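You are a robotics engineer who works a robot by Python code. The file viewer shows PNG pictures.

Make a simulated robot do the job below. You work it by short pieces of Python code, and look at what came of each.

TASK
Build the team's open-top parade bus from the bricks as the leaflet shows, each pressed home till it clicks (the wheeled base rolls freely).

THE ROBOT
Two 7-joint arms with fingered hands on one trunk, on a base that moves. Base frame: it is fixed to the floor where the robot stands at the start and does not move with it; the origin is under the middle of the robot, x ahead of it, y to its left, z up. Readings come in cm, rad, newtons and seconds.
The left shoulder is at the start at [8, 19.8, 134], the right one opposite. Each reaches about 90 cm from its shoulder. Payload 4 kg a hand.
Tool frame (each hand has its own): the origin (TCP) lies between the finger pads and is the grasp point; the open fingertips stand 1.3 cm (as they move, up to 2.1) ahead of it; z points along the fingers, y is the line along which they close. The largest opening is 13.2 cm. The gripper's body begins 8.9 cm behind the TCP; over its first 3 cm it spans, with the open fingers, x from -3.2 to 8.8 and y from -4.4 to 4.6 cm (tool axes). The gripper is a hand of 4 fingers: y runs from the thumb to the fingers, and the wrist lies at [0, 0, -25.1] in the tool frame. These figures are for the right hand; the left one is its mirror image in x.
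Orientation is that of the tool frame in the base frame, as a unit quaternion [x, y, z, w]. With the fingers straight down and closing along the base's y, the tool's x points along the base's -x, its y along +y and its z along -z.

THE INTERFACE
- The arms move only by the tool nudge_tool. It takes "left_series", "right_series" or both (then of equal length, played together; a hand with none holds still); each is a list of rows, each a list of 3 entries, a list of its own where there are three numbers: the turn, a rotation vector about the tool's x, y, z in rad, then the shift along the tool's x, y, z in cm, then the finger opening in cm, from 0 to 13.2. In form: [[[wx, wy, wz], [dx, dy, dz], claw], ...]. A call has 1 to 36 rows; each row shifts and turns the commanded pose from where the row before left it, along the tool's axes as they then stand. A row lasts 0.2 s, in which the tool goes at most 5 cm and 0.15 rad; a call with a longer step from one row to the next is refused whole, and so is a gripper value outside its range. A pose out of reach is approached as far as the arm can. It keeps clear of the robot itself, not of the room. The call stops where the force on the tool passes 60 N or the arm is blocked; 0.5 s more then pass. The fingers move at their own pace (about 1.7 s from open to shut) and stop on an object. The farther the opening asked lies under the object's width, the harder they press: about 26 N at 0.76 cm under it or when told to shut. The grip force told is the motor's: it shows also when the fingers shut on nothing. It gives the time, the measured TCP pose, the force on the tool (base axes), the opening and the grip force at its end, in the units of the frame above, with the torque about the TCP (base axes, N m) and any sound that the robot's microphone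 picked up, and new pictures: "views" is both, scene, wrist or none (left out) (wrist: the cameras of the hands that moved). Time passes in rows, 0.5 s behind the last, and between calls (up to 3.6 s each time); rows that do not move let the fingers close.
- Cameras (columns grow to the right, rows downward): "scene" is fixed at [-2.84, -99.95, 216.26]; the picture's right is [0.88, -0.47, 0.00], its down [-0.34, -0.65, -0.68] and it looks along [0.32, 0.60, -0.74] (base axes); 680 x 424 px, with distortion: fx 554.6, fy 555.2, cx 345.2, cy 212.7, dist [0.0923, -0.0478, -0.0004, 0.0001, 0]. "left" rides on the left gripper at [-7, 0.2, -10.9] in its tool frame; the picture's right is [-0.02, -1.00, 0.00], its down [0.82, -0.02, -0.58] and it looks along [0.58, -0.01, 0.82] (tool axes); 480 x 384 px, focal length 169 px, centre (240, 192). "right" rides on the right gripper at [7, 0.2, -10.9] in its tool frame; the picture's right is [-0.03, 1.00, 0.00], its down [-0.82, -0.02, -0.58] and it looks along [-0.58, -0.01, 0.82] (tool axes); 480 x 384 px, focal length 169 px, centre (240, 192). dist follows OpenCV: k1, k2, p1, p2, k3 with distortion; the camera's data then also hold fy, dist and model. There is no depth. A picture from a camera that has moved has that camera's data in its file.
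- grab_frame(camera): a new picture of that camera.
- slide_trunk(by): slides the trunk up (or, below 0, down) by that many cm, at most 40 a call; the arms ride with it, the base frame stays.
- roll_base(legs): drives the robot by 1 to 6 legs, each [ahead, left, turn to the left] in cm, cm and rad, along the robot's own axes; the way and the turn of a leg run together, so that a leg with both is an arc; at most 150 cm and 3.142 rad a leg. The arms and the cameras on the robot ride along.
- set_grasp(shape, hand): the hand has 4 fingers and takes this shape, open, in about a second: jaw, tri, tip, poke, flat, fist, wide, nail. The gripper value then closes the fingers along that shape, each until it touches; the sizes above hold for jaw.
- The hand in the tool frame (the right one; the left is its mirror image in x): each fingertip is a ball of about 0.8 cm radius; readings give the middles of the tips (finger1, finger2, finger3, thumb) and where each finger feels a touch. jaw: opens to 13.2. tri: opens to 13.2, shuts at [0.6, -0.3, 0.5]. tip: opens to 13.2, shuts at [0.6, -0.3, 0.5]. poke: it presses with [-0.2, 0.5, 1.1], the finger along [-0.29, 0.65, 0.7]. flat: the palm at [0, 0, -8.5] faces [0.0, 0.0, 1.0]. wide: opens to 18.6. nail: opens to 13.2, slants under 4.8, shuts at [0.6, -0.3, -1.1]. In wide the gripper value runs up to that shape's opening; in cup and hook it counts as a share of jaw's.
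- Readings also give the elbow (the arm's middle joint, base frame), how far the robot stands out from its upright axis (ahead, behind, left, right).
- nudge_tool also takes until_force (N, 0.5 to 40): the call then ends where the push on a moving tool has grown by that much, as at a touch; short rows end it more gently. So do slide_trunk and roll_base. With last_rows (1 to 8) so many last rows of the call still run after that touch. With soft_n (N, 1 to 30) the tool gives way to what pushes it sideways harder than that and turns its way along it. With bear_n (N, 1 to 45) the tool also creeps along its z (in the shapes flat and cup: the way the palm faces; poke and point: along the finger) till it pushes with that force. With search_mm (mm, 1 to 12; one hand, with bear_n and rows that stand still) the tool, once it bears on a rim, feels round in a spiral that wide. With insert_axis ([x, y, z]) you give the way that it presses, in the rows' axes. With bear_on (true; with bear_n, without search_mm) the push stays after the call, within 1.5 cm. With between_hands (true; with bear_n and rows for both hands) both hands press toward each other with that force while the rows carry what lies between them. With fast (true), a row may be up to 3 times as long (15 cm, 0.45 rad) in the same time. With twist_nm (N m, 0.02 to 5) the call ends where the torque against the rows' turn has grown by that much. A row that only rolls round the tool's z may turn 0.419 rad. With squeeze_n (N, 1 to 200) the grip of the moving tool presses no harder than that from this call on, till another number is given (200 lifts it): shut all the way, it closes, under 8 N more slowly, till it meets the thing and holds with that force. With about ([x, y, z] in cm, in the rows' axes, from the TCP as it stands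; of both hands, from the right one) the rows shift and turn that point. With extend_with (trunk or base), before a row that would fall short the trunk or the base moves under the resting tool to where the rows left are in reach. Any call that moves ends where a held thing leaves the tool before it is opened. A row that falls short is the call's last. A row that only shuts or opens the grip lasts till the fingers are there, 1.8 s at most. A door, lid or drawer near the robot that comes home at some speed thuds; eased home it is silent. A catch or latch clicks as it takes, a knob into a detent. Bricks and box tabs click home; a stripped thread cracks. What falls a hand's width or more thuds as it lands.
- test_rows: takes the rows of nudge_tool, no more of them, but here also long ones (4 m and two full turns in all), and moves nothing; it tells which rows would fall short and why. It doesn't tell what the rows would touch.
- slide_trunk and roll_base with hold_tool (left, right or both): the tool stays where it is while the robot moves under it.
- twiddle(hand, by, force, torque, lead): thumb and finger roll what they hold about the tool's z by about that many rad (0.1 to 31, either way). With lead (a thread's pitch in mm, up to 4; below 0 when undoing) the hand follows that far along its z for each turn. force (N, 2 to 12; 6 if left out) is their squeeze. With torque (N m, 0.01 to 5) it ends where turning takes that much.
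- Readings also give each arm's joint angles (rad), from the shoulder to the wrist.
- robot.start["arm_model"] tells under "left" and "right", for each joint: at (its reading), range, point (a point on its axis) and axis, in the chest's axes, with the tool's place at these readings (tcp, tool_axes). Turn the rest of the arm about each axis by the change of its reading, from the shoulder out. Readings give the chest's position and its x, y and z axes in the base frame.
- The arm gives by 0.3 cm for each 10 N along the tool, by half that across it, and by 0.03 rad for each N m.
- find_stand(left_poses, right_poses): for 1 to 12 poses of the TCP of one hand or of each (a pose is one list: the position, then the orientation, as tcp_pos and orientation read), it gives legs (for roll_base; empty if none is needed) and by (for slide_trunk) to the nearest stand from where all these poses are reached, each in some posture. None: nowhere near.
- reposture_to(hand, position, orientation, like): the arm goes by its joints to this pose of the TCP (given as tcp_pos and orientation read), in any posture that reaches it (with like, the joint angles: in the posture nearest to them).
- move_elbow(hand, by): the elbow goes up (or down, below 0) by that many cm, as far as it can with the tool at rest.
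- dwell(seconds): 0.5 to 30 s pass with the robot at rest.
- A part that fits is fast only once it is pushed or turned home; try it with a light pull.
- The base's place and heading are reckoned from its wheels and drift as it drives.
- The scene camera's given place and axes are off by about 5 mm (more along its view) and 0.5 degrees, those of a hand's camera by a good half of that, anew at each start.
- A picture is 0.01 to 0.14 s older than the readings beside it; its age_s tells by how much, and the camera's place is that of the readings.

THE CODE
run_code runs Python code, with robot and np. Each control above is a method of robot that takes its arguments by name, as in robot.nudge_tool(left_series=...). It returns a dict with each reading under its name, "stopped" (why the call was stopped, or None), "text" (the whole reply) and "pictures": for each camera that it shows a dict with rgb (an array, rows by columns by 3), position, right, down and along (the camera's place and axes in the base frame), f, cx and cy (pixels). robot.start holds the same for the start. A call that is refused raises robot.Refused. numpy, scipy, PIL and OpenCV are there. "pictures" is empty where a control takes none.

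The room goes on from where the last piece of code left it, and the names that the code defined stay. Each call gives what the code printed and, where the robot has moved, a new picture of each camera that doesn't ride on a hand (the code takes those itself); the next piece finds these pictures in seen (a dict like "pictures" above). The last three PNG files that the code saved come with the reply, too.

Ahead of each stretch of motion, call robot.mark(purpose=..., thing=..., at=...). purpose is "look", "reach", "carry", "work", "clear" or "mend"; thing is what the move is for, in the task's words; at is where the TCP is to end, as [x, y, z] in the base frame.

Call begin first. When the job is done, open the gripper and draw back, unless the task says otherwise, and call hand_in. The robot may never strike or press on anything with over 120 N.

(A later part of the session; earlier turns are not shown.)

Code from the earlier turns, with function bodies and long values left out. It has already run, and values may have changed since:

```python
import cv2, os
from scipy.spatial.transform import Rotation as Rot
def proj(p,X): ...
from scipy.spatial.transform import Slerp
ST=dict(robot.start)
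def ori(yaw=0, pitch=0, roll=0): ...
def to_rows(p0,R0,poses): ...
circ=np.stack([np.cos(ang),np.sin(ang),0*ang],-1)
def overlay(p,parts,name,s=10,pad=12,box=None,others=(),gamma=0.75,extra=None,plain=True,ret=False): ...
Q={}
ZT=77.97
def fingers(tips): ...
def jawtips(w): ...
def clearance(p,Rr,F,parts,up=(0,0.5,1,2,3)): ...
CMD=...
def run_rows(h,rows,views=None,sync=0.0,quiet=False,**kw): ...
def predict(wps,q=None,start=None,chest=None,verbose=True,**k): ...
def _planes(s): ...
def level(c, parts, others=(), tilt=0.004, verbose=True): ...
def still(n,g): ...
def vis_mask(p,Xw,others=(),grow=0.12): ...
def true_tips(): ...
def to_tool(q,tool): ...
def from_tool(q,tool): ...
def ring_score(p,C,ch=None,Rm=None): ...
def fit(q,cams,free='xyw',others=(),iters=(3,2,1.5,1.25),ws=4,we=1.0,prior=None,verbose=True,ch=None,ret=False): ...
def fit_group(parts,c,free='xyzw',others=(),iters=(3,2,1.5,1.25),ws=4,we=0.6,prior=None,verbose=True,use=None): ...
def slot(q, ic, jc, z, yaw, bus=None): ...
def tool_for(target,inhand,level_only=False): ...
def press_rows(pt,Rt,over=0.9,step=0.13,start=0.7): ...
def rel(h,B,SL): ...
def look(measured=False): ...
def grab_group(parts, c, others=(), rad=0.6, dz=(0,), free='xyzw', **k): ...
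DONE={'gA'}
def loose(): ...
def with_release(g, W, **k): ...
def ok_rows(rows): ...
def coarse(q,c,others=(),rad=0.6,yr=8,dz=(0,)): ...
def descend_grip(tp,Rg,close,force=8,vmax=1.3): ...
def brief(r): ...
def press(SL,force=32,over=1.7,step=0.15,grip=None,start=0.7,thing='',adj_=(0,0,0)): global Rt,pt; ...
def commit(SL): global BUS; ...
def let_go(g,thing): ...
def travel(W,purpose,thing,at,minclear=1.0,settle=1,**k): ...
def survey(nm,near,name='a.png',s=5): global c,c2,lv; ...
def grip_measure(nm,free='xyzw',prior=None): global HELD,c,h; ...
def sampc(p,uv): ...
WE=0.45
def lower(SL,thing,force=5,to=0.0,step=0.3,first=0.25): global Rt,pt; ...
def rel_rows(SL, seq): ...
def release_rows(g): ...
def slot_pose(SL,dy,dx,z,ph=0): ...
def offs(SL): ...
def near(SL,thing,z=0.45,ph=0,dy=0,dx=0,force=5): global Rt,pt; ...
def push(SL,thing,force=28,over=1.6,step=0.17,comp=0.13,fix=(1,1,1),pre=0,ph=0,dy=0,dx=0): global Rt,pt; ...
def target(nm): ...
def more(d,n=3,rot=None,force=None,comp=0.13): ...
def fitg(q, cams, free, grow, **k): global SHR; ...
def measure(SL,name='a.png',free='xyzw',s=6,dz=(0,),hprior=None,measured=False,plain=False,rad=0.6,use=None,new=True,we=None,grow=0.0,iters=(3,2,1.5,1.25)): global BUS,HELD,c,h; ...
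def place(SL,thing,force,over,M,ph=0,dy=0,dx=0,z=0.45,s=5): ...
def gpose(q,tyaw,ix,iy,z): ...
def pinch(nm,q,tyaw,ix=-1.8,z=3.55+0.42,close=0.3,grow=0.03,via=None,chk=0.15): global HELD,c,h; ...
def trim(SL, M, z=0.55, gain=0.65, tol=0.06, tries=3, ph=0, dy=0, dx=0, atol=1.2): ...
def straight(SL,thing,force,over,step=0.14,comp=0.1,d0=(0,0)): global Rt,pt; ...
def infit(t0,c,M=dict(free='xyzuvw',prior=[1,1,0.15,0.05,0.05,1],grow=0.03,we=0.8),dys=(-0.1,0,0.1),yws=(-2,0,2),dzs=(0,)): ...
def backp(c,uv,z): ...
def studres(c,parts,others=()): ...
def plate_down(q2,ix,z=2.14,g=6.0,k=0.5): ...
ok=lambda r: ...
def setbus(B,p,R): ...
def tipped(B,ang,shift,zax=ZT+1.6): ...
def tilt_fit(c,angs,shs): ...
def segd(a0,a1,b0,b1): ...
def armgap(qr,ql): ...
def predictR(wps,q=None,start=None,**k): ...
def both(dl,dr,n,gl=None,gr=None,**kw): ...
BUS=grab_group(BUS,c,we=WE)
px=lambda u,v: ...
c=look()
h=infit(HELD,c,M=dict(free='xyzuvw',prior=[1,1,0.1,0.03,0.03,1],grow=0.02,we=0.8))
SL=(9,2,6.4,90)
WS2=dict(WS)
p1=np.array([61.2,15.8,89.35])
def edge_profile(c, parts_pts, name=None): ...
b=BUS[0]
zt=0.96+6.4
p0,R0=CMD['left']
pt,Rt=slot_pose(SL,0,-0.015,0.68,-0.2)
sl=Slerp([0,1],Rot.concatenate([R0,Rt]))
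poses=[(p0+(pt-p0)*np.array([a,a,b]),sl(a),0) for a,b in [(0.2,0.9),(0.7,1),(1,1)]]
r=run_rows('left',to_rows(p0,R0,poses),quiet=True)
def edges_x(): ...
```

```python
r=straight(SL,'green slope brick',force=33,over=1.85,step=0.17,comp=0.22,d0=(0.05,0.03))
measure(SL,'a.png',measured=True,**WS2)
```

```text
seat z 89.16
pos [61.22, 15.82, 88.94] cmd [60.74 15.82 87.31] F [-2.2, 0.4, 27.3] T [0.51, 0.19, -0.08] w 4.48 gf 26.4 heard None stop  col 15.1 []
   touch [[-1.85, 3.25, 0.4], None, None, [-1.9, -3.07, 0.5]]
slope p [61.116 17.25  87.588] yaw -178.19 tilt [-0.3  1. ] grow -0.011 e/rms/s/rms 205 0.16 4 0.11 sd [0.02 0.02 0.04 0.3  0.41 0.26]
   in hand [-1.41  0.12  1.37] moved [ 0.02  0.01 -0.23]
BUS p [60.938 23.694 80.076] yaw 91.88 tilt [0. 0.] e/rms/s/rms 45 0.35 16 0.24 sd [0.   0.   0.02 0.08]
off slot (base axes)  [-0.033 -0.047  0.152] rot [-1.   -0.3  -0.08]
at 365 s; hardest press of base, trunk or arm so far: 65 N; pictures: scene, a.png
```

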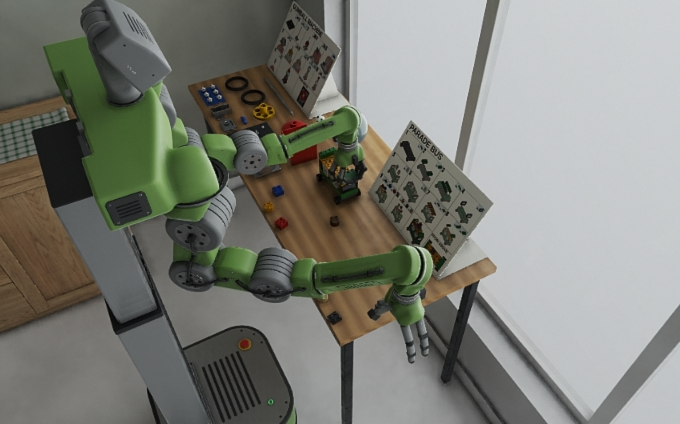

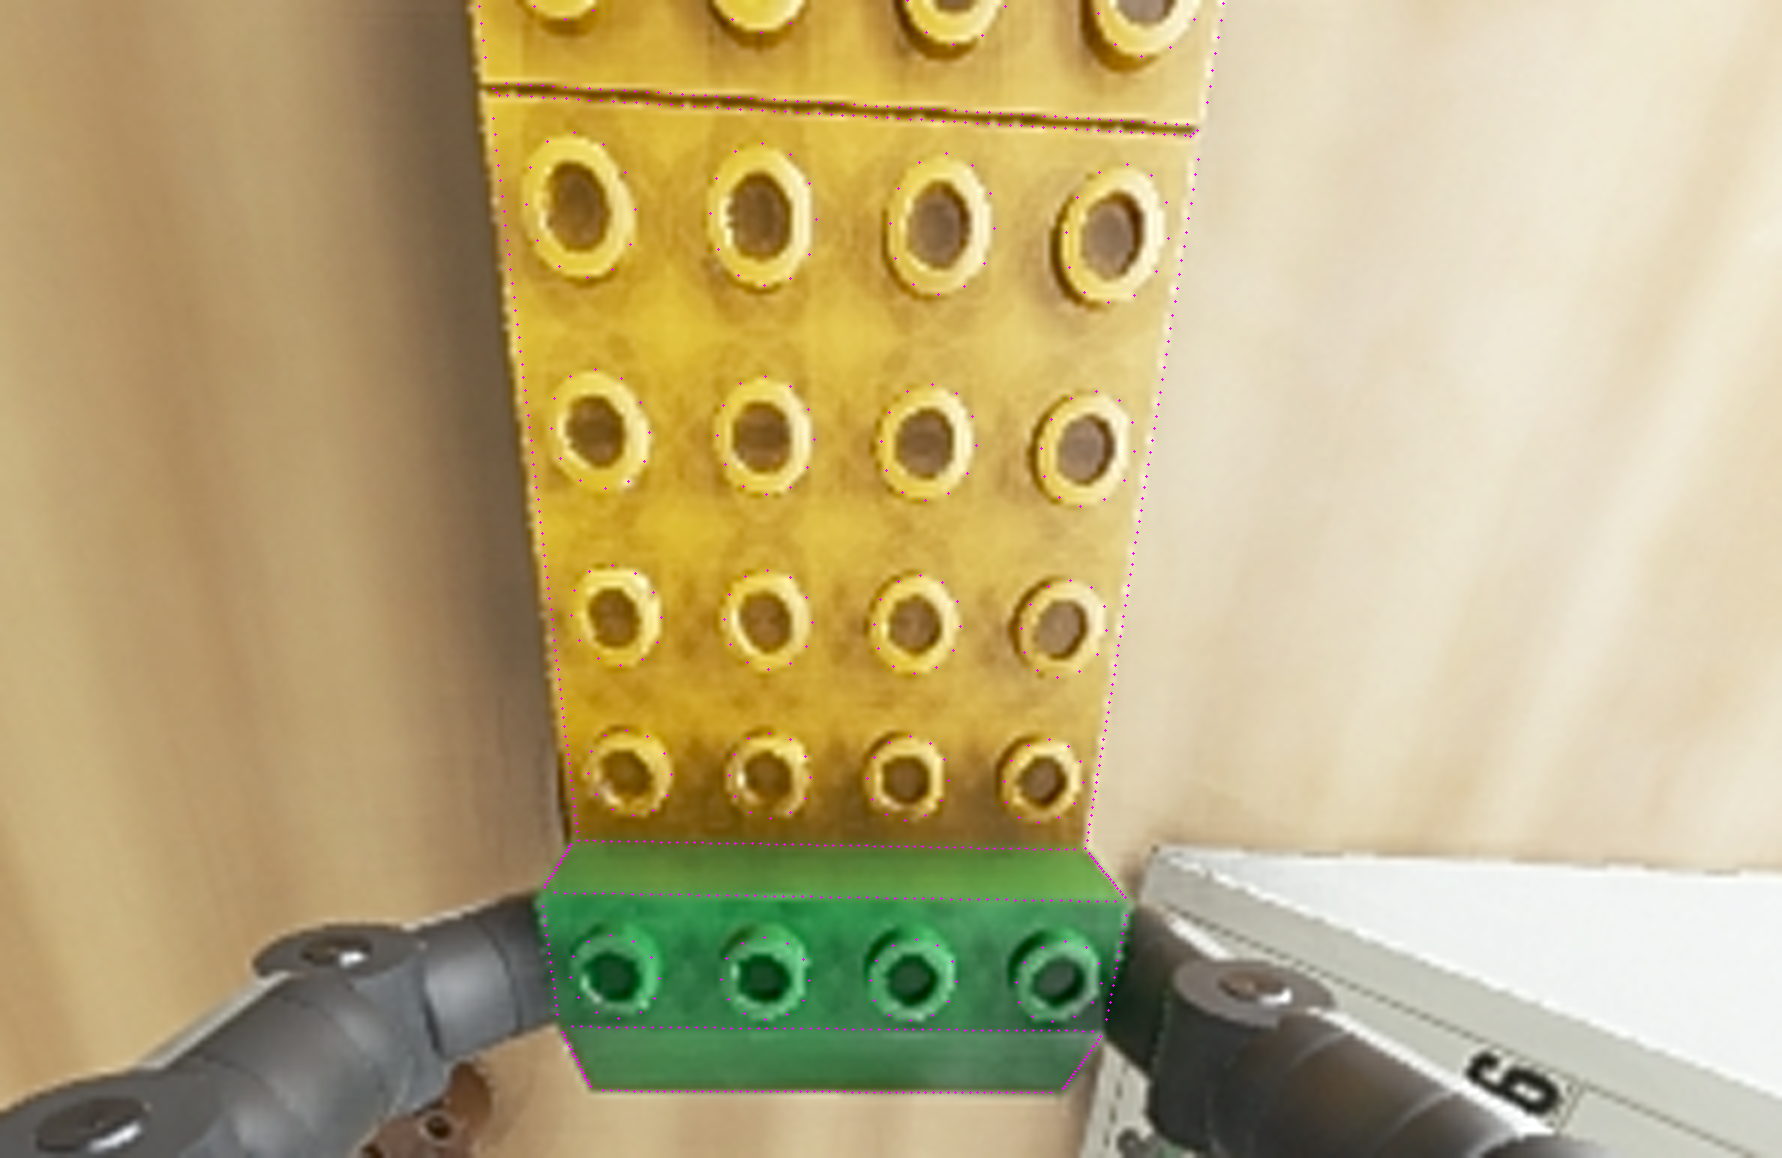

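```python
r=more(0.5,n=4,rot=np.array([0.7,0,0]),force=12,comp=0.33)
measure(SL,'a.png',measured=True,**WS2)
```

```text
pos [61.24, 16.03, 88.79] cmd [60.57 15.83 86.81] F [1.0, -0.4, 31.4] T [0.57, 0.31, -0.08] w 4.55 gf 26.3 heard click stop  col 15.1 []
   touch [[-1.76, 3.08, 0.33], None, None, [-1.94, -3.22, 0.4]]
slope p [61.214 17.485 87.6  ] yaw -178.24 tilt [1.1  1.17] grow -0.012 e/rms/s/rms 206 0.18 4 0.13 sd [0.02 0.02 0.04 0.27 0.37 0.2 ]
   in hand [-1.42  0.04  1.23] moved [-0.01 -0.09 -0.14]
BUS p [61.034 23.917 80.151] yaw 91.84 tilt [0. 0.] e/rms/s/rms 62 0.39 16 0.25 sd [0.01 0.01 0.02 0.11]
off slot (base axes)  [-0.026 -0.035  0.089] rot [-1.17  1.1  -0.07]
at 366 s; hardest press of base, trunk or arm so far: 65 N; pictures: scene, a.png
```

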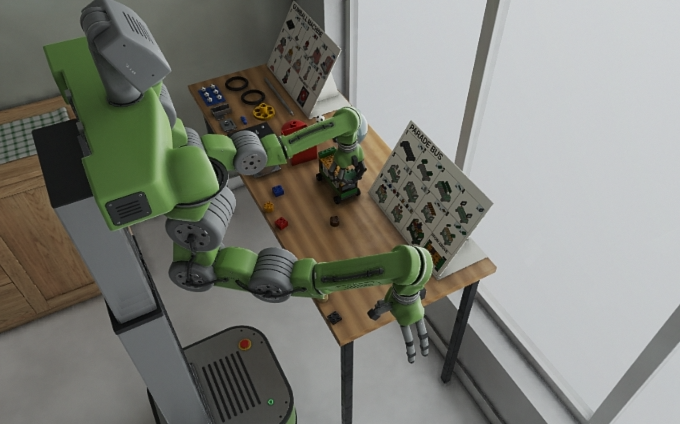

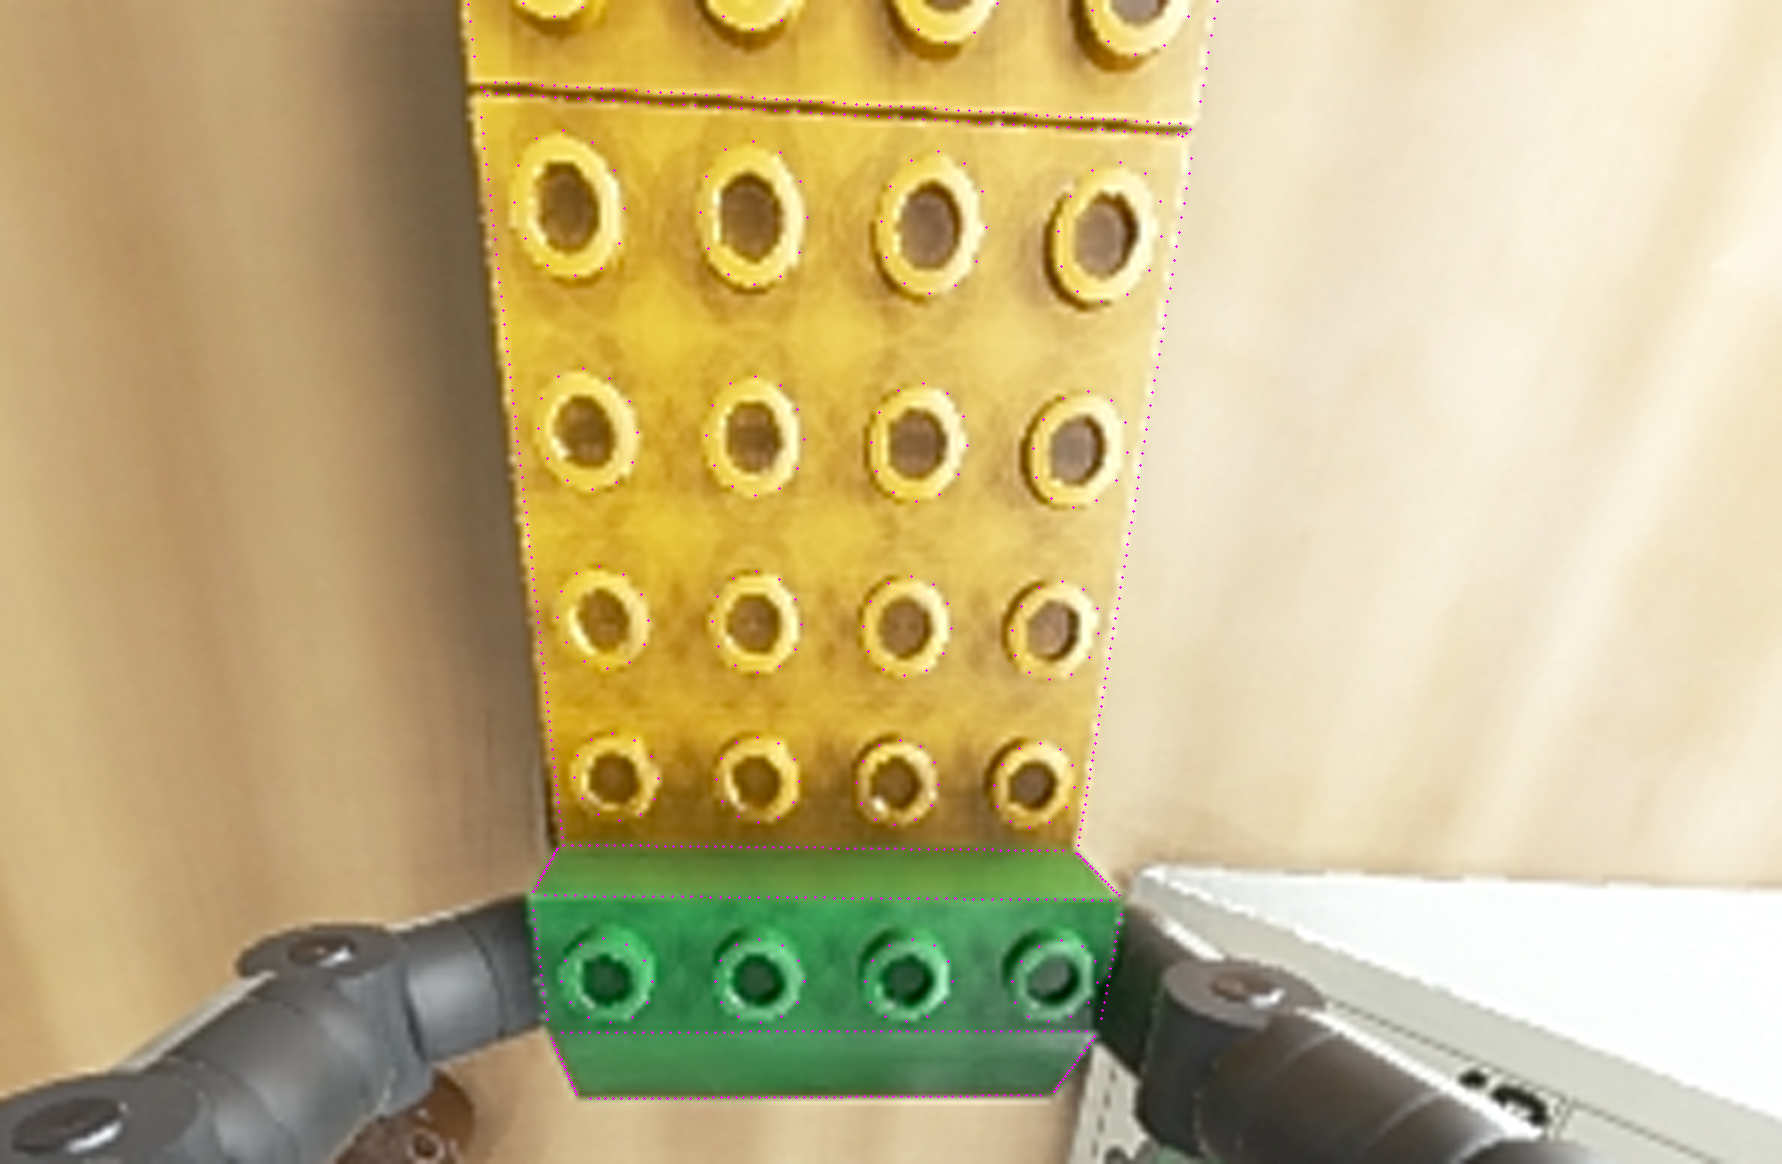

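```python
commit(SL)
robot.mark(purpose='clear',thing='green slope brick',at=[61.2,15.85,89.0])
p0,R0=CMD['left']; p1=np.array([61.2,15.83,88.95])
rows=to_rows(p0,R0,[(p0+(p1-p0)*s_,R0,0) for s_ in (0.4,0.8,1)])+still(1,7.2)
r=run_rows('left',rows,quiet=True); brief(r)
c=look(True); BUS=grab_group(BUS,c,we=WE); studres(c,BUS[-1:]); overlay(c,BUS[-4:],'b.png',s=4)
q=Q['kp']; tp,Rg=gpose(q,q.yaw-180,1.8,0.03,2.15); print(tp,q.yaw,clearance(tp,Rg,fingers(jawtips(2.8)),loose()))
p0,R0=CMD['left']; hov=tp+[0,0,2.2]
W=[(p0+[0,0,3.2],R0),(np.array([50,0,90.5]),ori(-265)),(hov+[0,0,2.6],Rg),(hov,Rg)]
q_,mn=predict(W); print('gap to right arm',armgap(np.array(ST['right_joint angles']),q_))
r=travel(W,'reach','black 2x2 plate',tp,grip=(2.8,4),vmax=3.6)
c=look(); lv=level(c,[coarse(Q[k],c,rad=0.5,yr=4) for k in ['tan','kp']],others=loose())
q2=fit(coarse(q,c,rad=0.5,yr=4),[c],'xyzw',prior=[1,1,0.1,1]); print(to_tool(q2,c['tool']).p.round(2)); overlay(c,[q2],'a.png',s=8,pad=25,gamma=0.55)
```

```text
pos [61.35, 16.02, 88.88] cmd [61.2  15.83 88.95] F [0.2, 0.2, -0.6] T [-0.05, 0.02, 0.01] w 7.18 gf 0.1 heard None stop  col 15.0 []
BUS p [61.031 23.912 80.2  ] yaw 91.96 tilt [0. 0.] e/rms/s/rms 243 0.37 20 0.35 sd [0.01 0.   0.01 0.07]
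slope i 8.5 j 3.5 dx,dy [-0.023  0.   ] w 0.98
slope i 8.5 j 2.5 dx,dy [-0.004  0.004] w 1.00
slope i 8.5 j 1.5 dx,dy [0.    0.017] w 0.99
slope i 8.5 j 0.5 dx,dy [ 0.032 -0.012] w 0.99
[ 35.12639351 -21.06928163  80.12      ] -81.62307929856784 {'kp': 0.3, 'tan': 1.86}
q [-0.98  0.15  0.8   0.64  0.63 -1.94 -1.38] min column clearance 8.7 err 0.000 max dq 0.10
gap to right arm 6.345374801256728
q [-0.98  0.15  0.8   0.64  0.63 -1.94 -1.38] min column clearance 8.7 err 0.000 max dq 0.08
pos [35.29, -20.83, 82.12] cmd [ 35.18 -21.    82.26] F [0.4, -0.1, -0.2] T [0.06, -0.02, 0.0] w 2.69 gf 0.1 heard None stop  col 10.8 []
Traceback (most recent call last):
  File "code29", line 16, in fit
    Ms=[(p,edge_meas(p,cur,others,rng),stud_meas(p,cur,others,min(0.08*rng+0.04,0.35),ch=ch) if ws else (np.zeros((0,3)),)*3) for p in cams]
           ~~~~~~~~~^^^^^^^^^^^^^^^^^^
  File "code12", line 94, in edge_meas
    X,T=q.edges(p['position']);Xw=q.W(X);ok=~q.hides(p['position'],Xw)&vis_mask(p,Xw,others)
                                             ~~~~~~~^^^^^^^^^^^^^^^^^^
  File "code12", line 50, in hides
    N,d=s.planes(); den=D@N.T; num=(d+grow-0.015)-X@N.T
        ~~~~~~~~^^
  File "code26", line 9, in _planes
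    if s.kind=='round': pl=[([np.cos(t),np.sin(t),0],a) for t in ang]+pl[4:]
                                                                 ^^^
TypeError: 'numpy.float64' object is not iterable
at 372 s; hardest press of base, trunk or arm so far: 65 N; pictures: scene, b.png
```

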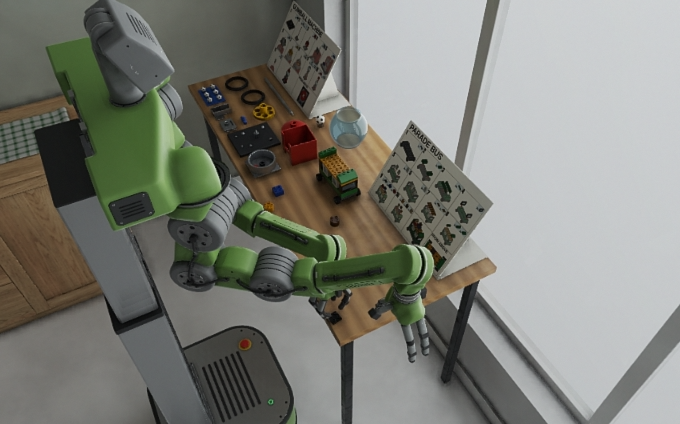

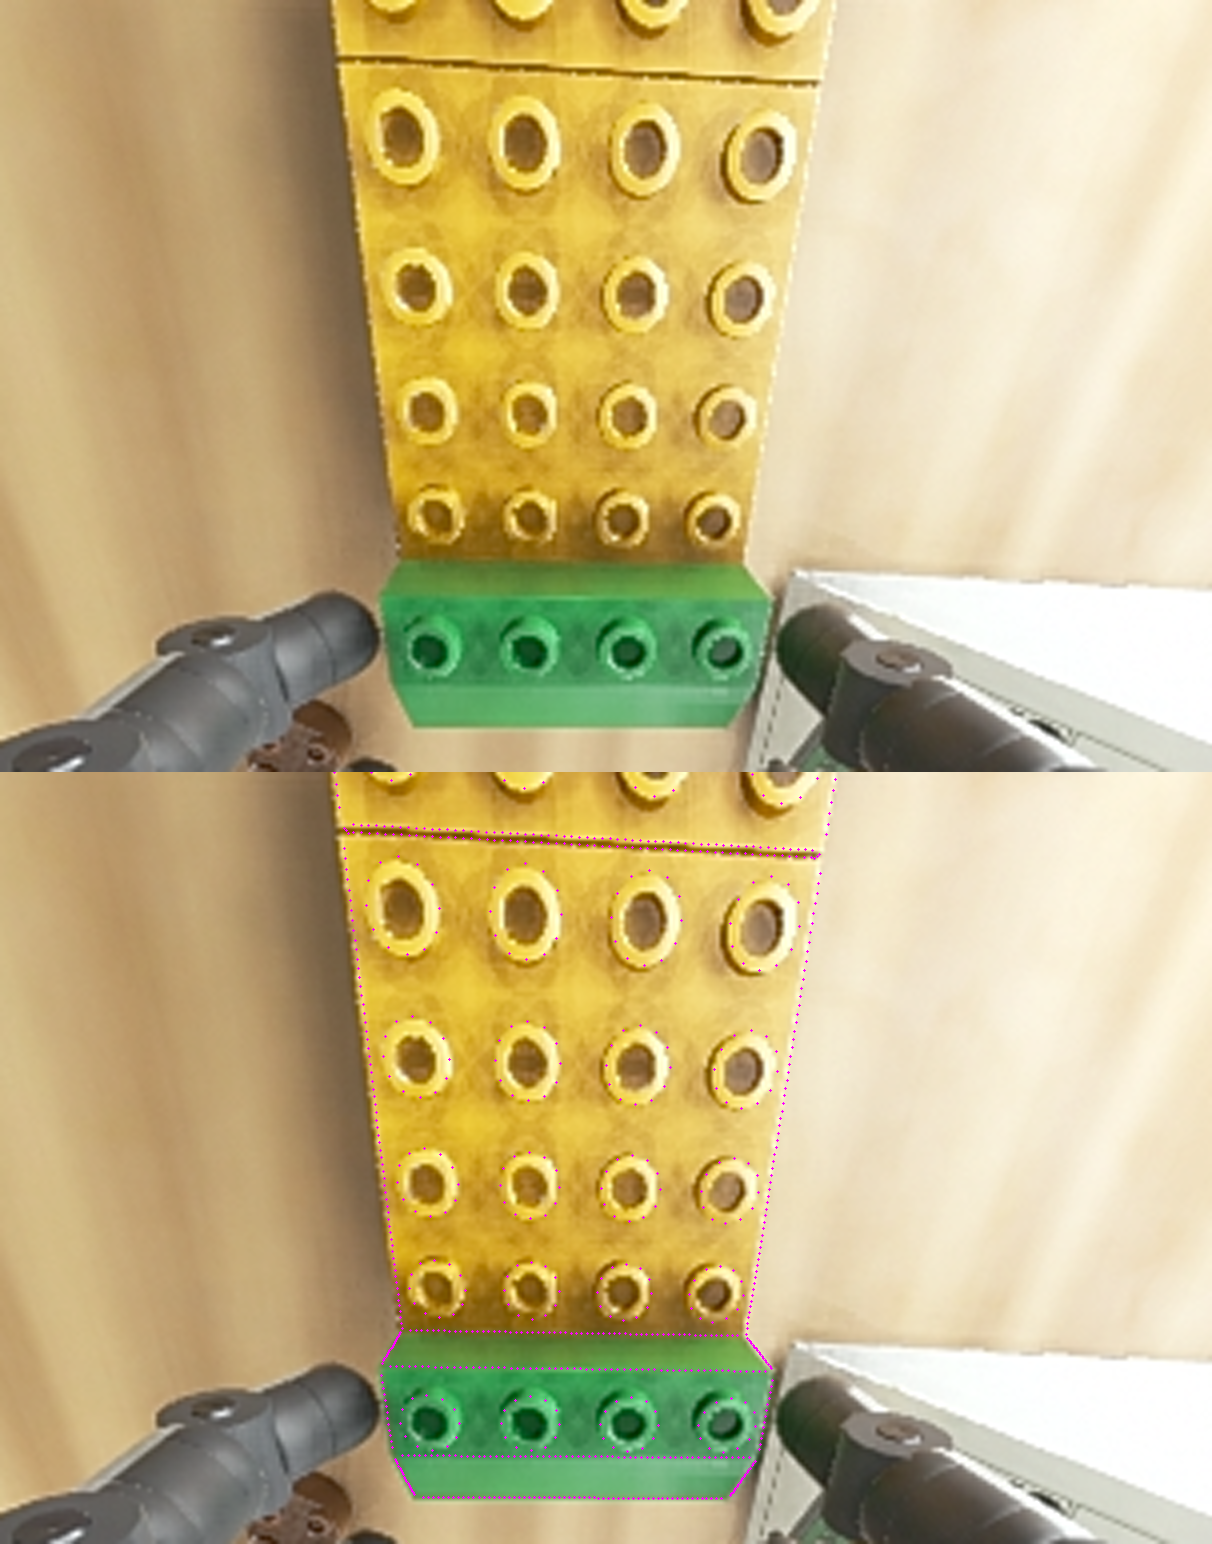

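```python
ang=np.arctan2(circ[:,1],circ[:,0])%(2*np.pi); print(len(ang),ang[:3])
c=look(); lv=level(c,[coarse(Q[k],c,rad=0.5,yr=4) for k in ['tan','kp']],others=loose())
q2=fit(coarse(Q['kp'],c,rad=0.5,yr=4),[c],'xyzw',prior=[1,1,0.1,1]); print(to_tool(q2,c['tool']).p.round(2)); overlay(c,[q2],'a.png',s=10,pad=25,gamma=0.55)
qt=fit(coarse(Q['tan'],c,rad=0.5,yr=4),[c],'xyzw',prior=[1,1,0.3,1])
```

```text
24 [0.         0.26179939 0.52359878]
level dz -0.168 tilt [ 0.    -0.001] sd [0.0465 0.0041 0.0047] studs 8 rms 0.07
kp p [ 35.202 -23.033  78.098] yaw -81.00 tilt [0. 0.] grow 0.007 e/rms/s/rms 84 0.23 4 0.25 sd [0.02 0.09 0.14 0.54]
[2.02 0.28 4.16]
tan p [ 35.31  -15.164  78.178] yaw -80.35 tilt [0. 0.] grow 0.015 e/rms/s/rms 56 0.24 4 0.08 sd [0.01 0.01 0.08 0.31]
at 372 s; hardest press of base, trunk or arm so far: 65 N; pictures: a.png
```

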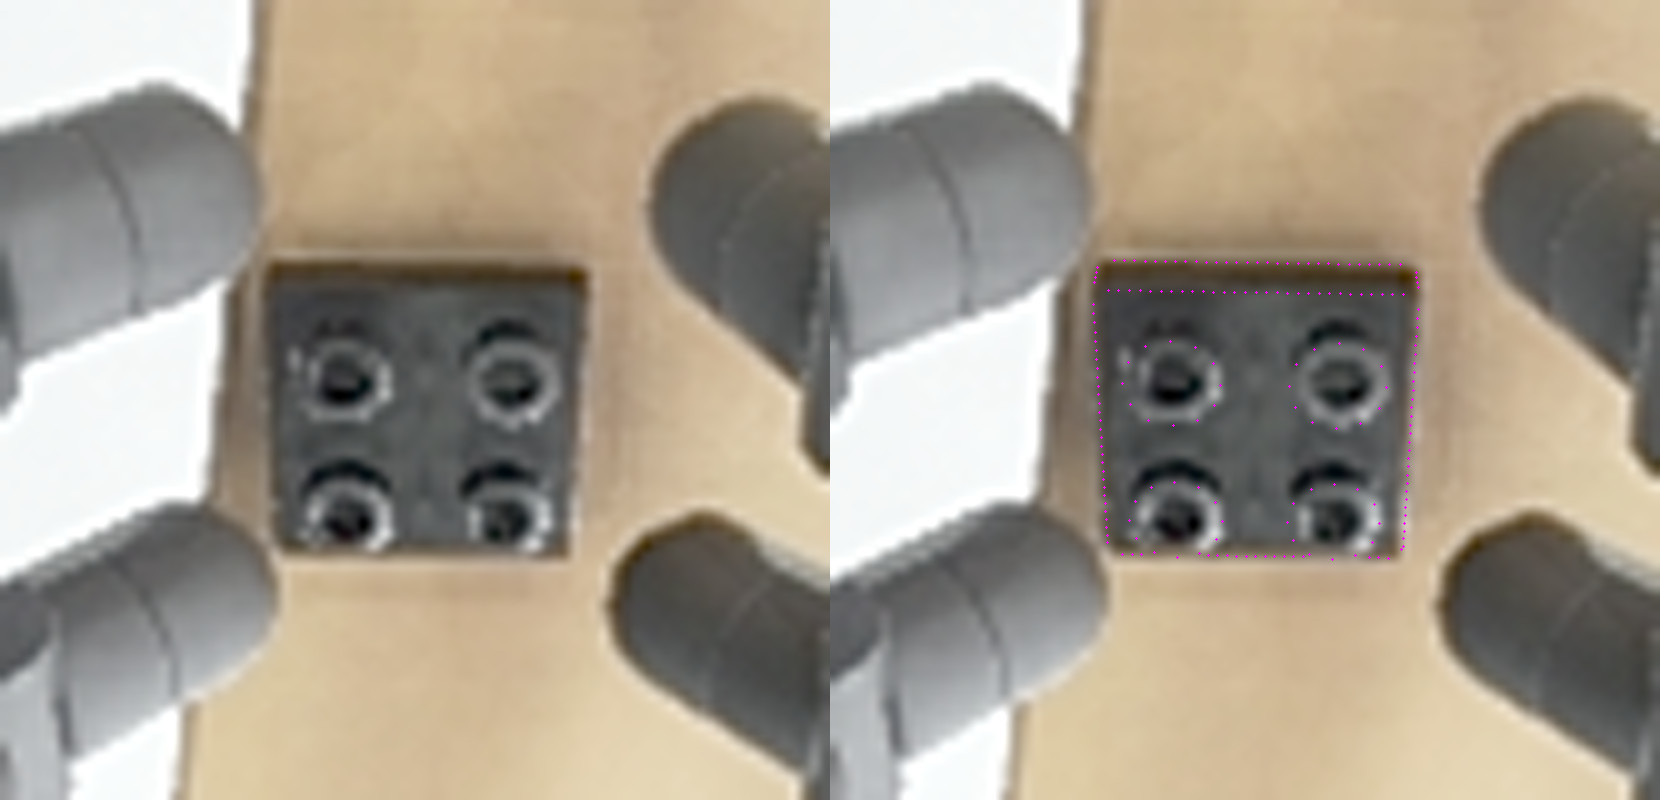

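```python
def kp_check(q):
    global c
    c=look(); lv=level(c,[coarse(Q['tan'],c,rad=0.5,yr=4),coarse(q,c,rad=0.3,yr=2)],others=loose())
    q3=fit(coarse(q,c,rad=0.3,yr=2),[c],'xyzw',prior=[1,1,0.15,1]); print(to_tool(q3,c['tool']).p.round(2),'table by readings: tool z %.2f'%(ST['left_tcp_pos'][2]-ZT)); return q3
Q['tan'].p[:2]=qt.p[:2]; Q['tan'].R=qt.R
tp,Rg=gpose(q2,q2.yaw-180,1.82,0.05,2.17); p0,R0=CMD['left']; sl=Slerp([0,1],Rot.concatenate([R0,Rg]))
poses=[(np.r_[(p0+(tp-p0)*a)[:2],p0[2]+(tp[2]-p0[2])*b],sl(a),2.8) for a,b in [(0.5,0.15),(1,0.4),(1,0.68),(1,0.88),(1,1)]]
r=run_rows('left',to_rows(p0,R0,poses),quiet=True,until_force=4); brief(r); print(r['left_fingertips'])
q3=kp_check(q2); overlay(c,[q3],'a.png',s=10,pad=25,gamma=0.55)
```

```text
pos [35.03, -21.09, 80.06] cmd [ 34.97 -21.23  80.27] F [0.4, -0.4, -0.1] T [0.02, 0.02, -0.01] w 2.69 gf 0.1 heard None stop  col 10.8 []
[[-1.84, 2.15, 0.51], [1.84, 2.2, 0.55], [1.79, -2.22, 0.48], [-1.87, -2.23, 0.66]]
level dz -0.194 tilt [-0.0058  0.0018] sd [0.0411 0.005  0.0048] studs 8 rms 0.13
kp p [ 35.2   -23.041  78.082] yaw -81.28 tilt [0. 0.] grow -0.006 e/rms/s/rms 62 0.25 4 0.14 sd [0.02 0.07 0.09 0.59]
[1.83 0.05 2.19] table by readings: tool z 2.09
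at 373 s; hardest press of base, trunk or arm so far: 65 N; pictures: scene, a.png
```

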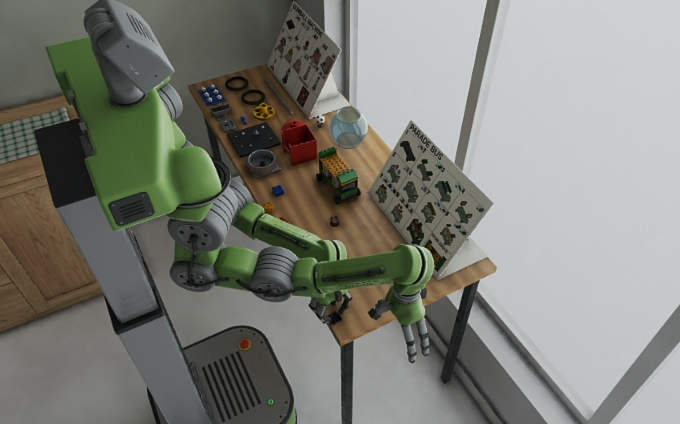

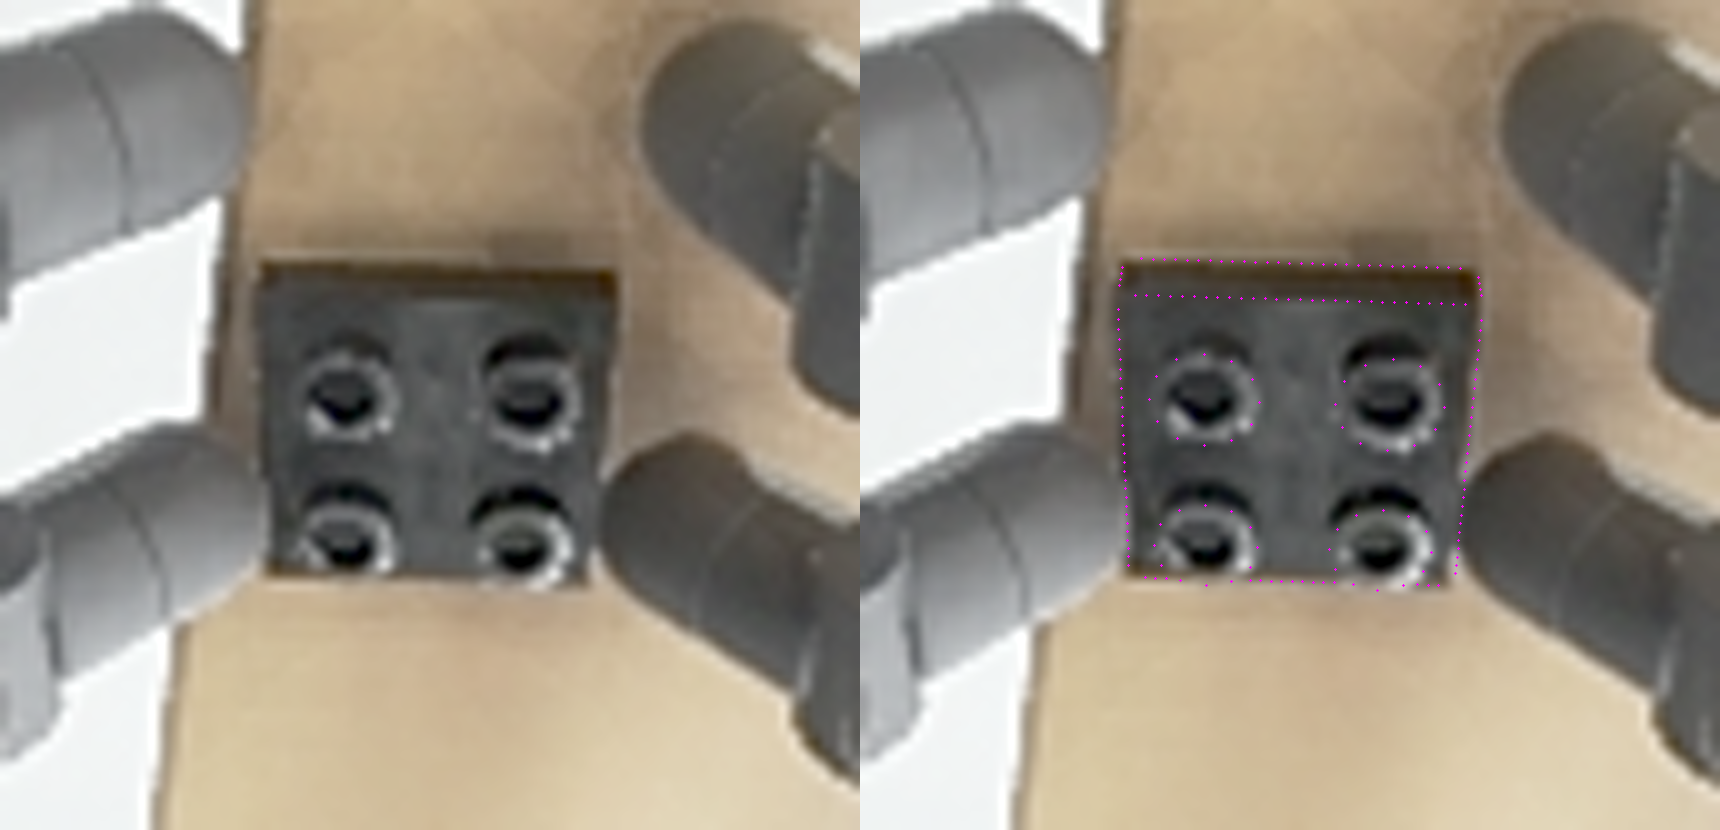

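```python
r=run_rows('left',still(1,0),quiet=True,squeeze_n=7.5); brief(r); print(r['left_fingertips'])
c=look(); overlay(c,[q3],'a.png',s=10,pad=25,gamma=0.55)
```

```text
pos [35.01, -21.06, 80.17] cmd [ 34.97 -21.23  80.27] F [-0.2, 1.4, 3.0] T [-0.04, 0.0, 0.01] w 0.0 gf 7.7 heard None stop  col 10.8 []
   touch [None, [1.89, 1.22, 1.43], [1.85, -0.99, 1.43], None]
[[-1.82, 0.75, 0.46], [1.71, 1.34, 0.57], [1.83, -1.18, 0.59], [-1.89, -0.5, 0.44]]
at 375 s; hardest press of base, trunk or arm so far: 65 N; pictures: scene, a.png
```

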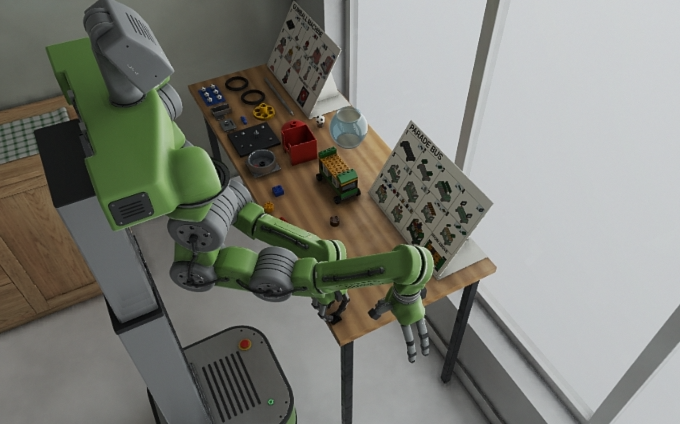

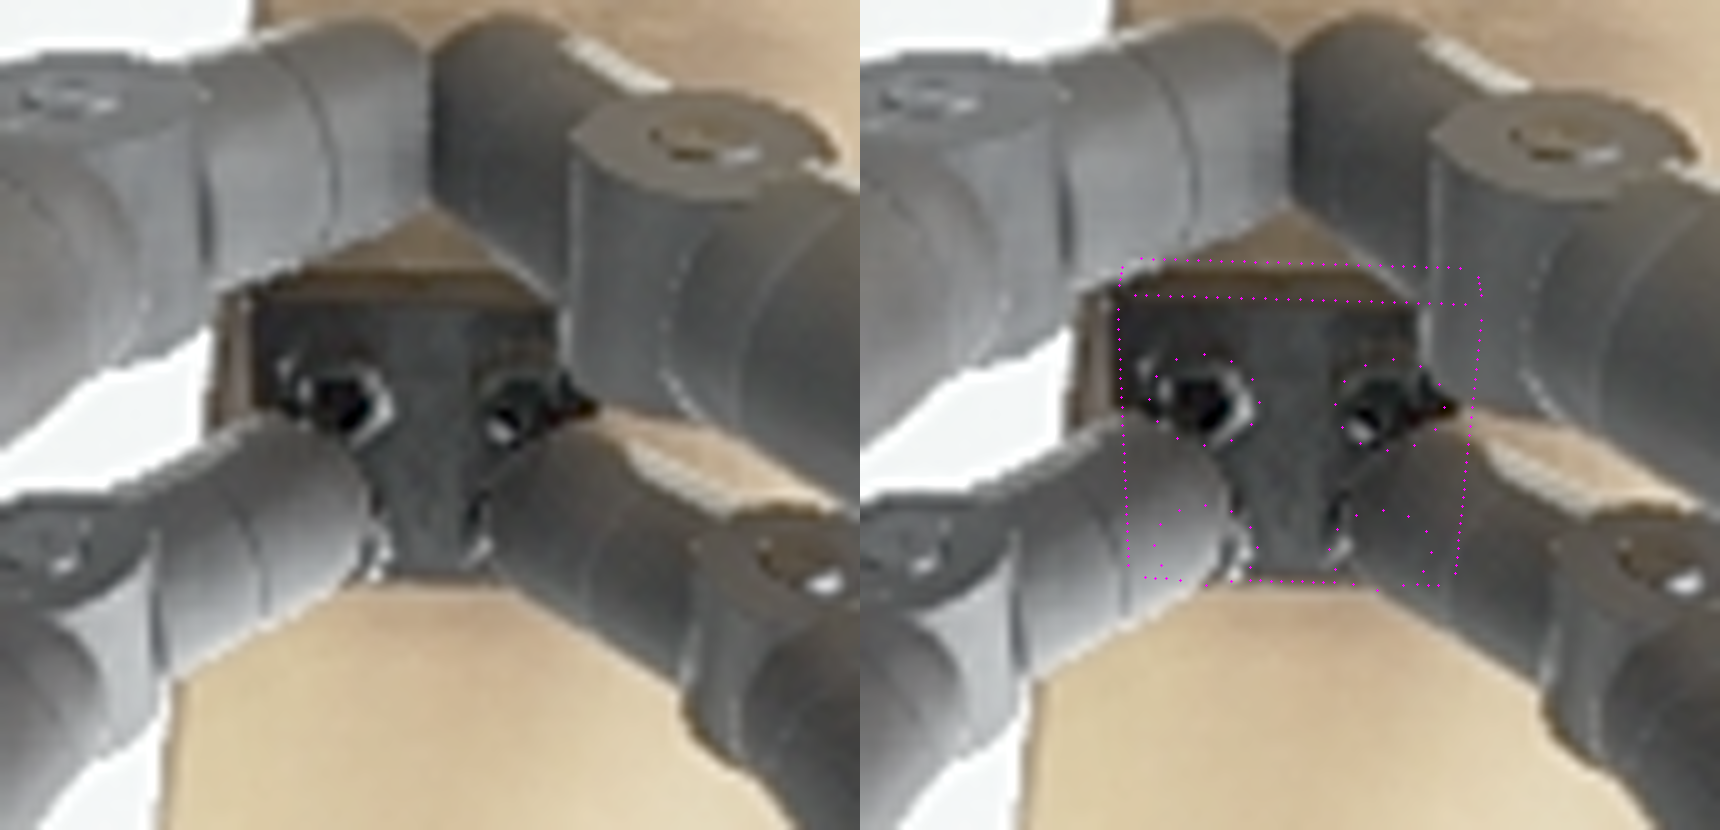

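```python
robot.mark(purpose='carry',thing='black 2x2 plate',at=[36.5,-20.5,81.5])
r=run_rows('left',still(1,0),quiet=True,squeeze_n=13); brief(r); print(r['left_fingertips'])
p0,R0=CMD['left']
poses=[(p0+d,R0,0) for d in np.array([[0,0,0.25],[0.15,0.05,0.6],[0.6,0.3,0.95],[1.2,0.7,1.2]])]
r=run_rows('left',to_rows(p0,R0,poses),quiet=True); brief(r); print(r['left_fingertips'])
c=look(); t=to_tool(q3,(p0,R0)); t.p=np.array([1.87,0.11,2.25]); h=from_tool(t,c['tool'])
overlay(c,[h],'a.png',s=10,pad=25,gamma=0.55)
hk=fit(h,[c],'xyw'); print(to_tool(hk,c['tool']).p.round(2))
```

```text
pos [35.02, -21.09, 80.19] cmd [ 34.97 -21.23  80.27] F [0.1, 1.1, 3.2] T [-0.05, 0.01, 0.02] w 0.0 gf 13.0 heard None stop  col 10.8 []
   touch [None, [1.91, 1.14, 1.34], [1.99, -0.97, 1.39], None]
[[-1.81, 0.65, 0.54], [1.71, 1.34, 0.57], [1.83, -1.18, 0.59], [-1.84, -0.44, 0.44]]
pos [36.28, -20.41, 81.19] cmd [ 36.17 -20.53  81.47] F [0.8, -0.1, 0.0] T [-0.04, 0.0, 0.03] w 0.0 gf 13.8 heard None stop  col 10.7 []
   touch [None, [1.83, 1.19, 1.46], [1.9, -1.16, 1.42], None]
[[-1.81, 0.65, 0.54], [1.71, 1.34, 0.57], [1.83, -1.18, 0.59], [-1.84, -0.44, 0.44]]
kp p [ 36.27  -22.416  79.218] yaw -85.16 tilt [ 0. -0.] grow 0.020 e/rms/s/rms 32 0.44 0 0 sd [0.04 0.03 2.75]
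[1.88 0.19 2.25]
at 377 s; hardest press of base, trunk or arm so far: 65 N; pictures: scene, a.png
```

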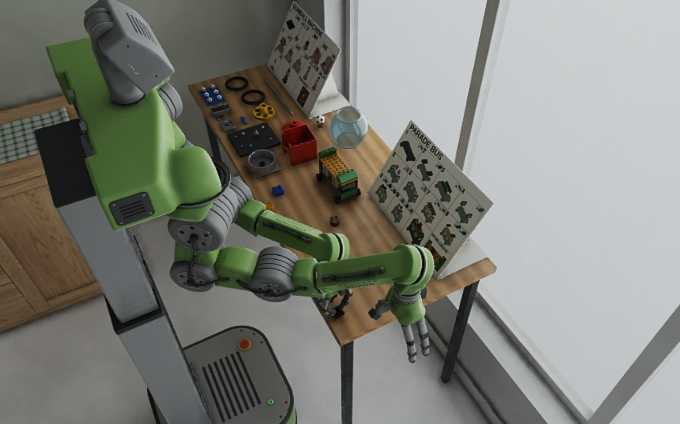

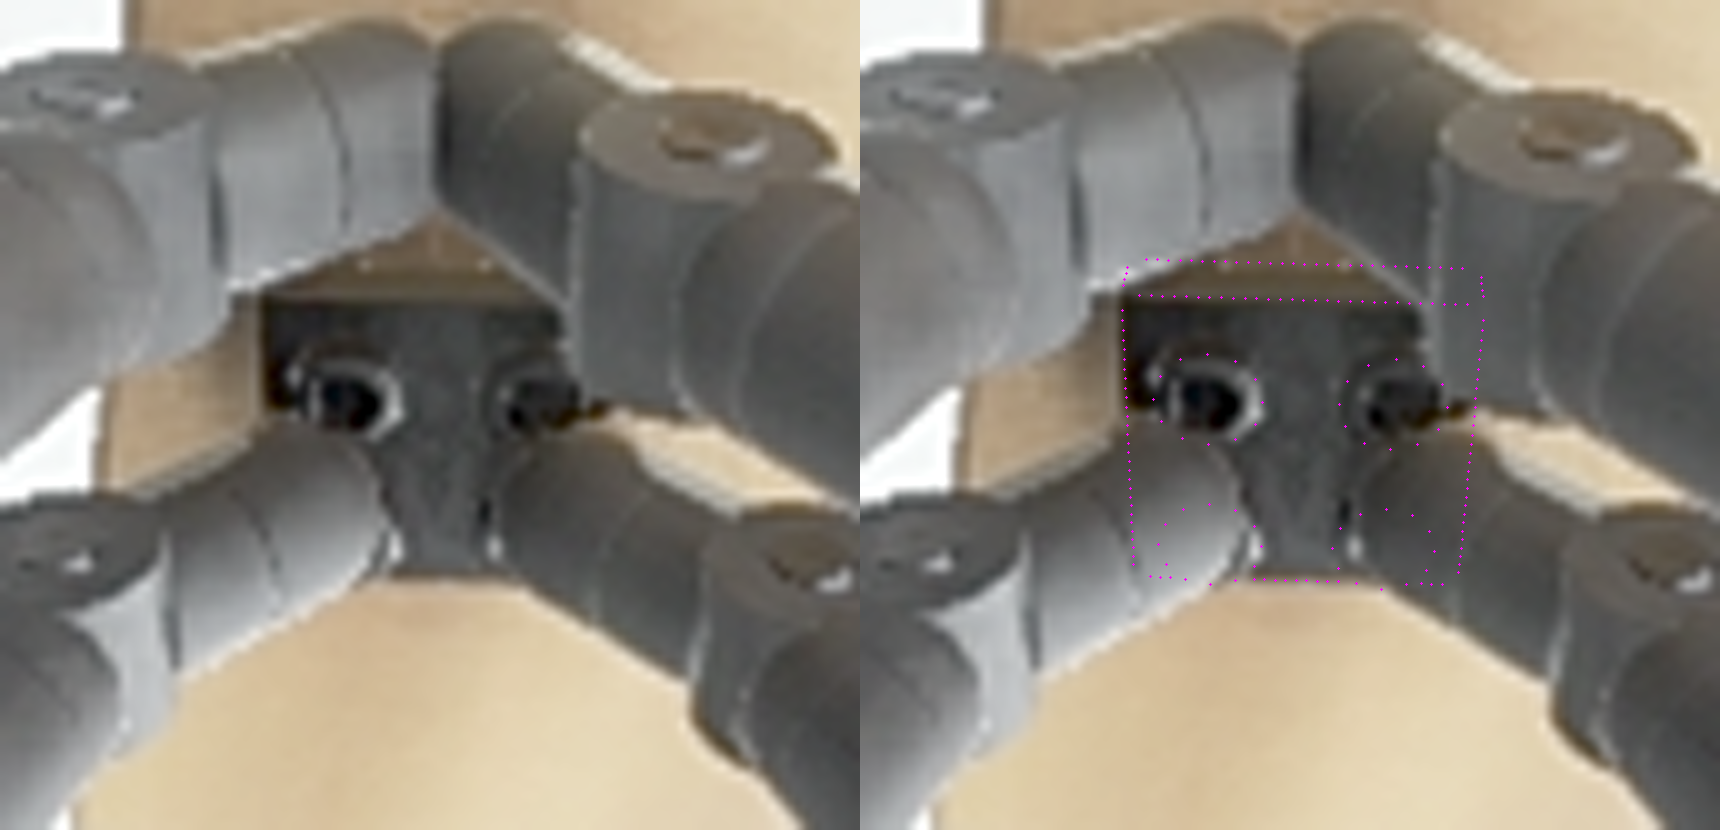

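```python
t.p=np.array([1.87,0.13,2.25]); HELD=t; DONE.add('kp')
SL=(7,2,6.4,180)
pt,Rt=slot_pose(SL,0.5,0,0); print(pt,(Rt*ori(-268).inv()).as_rotvec(degrees=True))
print('closed',clearance(*slot_pose(SL,0,0,0),fingers(ST['left_fingertips']),BUS,up=(-0.15,0,0.5,1,2)))
p0,R0=CMD['left']
W=[(p0+[2.5,2,3.5],R0),(np.array([52,5,93]),ori(-265)),(pt+[0,0,5.2],Rt),(pt+[0,0,1.3],Rt)]
r=travel(W,'carry','black 2x2 plate',pt,vmax=2.8,settle=0)
def measureB(SL,name='a.png',measured=False,s=6,gamma=0.6):
    global BUS,c,h
    c=look(measured); h=from_tool(HELD,c['tool']); BUS=grab_group(BUS,c,others=[h],we=WE); rel(h,BUS,SL)
    if name:
        u=proj(c,h.W([[0,0,0.5]]))[0]; overlay(c,BUS+[h],name,s=s,box=(int(u[0]-60),int(max(0,u[1]-190)),int(u[0]+60),int(u[1]+45)),gamma=gamma)
measureB(SL)
overlay(c,[h],'b.png',s=10,pad=25,gamma=0.55)
```

```text
[61.1799511  23.08691411 89.81014468] [3.01848877e-18 7.01132249e-17 2.42000600e-01]
closed {'p6': 0.31, 'slope': 0.83, 'p4': 1.04, 'wA': 1.1}
q [ 0.07  0.37  0.72  0.7   0.8  -2.23 -2.37] min column clearance 8.3 err 0.000 max dq 0.07
pos [61.25, 23.21, 91.08] cmd [61.2  23.12 91.1 ] F [-0.4, -1.1, -0.3] T [-0.01, -0.02, -0.02] w 0.0 gf 13.0 heard None stop  col 16.6 []
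   touch [None, [1.81, 1.22, 1.44], [1.76, -1.16, 1.45], None]
BUS p [60.9  23.86 80.2 ] yaw 91.95 tilt [0. 0.] e/rms/s/rms 259 0.64 19 0.24 sd [0.01 0.   0.02 0.09]
off slot (base axes)  [0.138 0.587 1.293] rot [-0.05 -0.1  -0.03]
at 383 s; hardest press of base, trunk or arm so far: 65 N; pictures: scene, a.png, b.png
```

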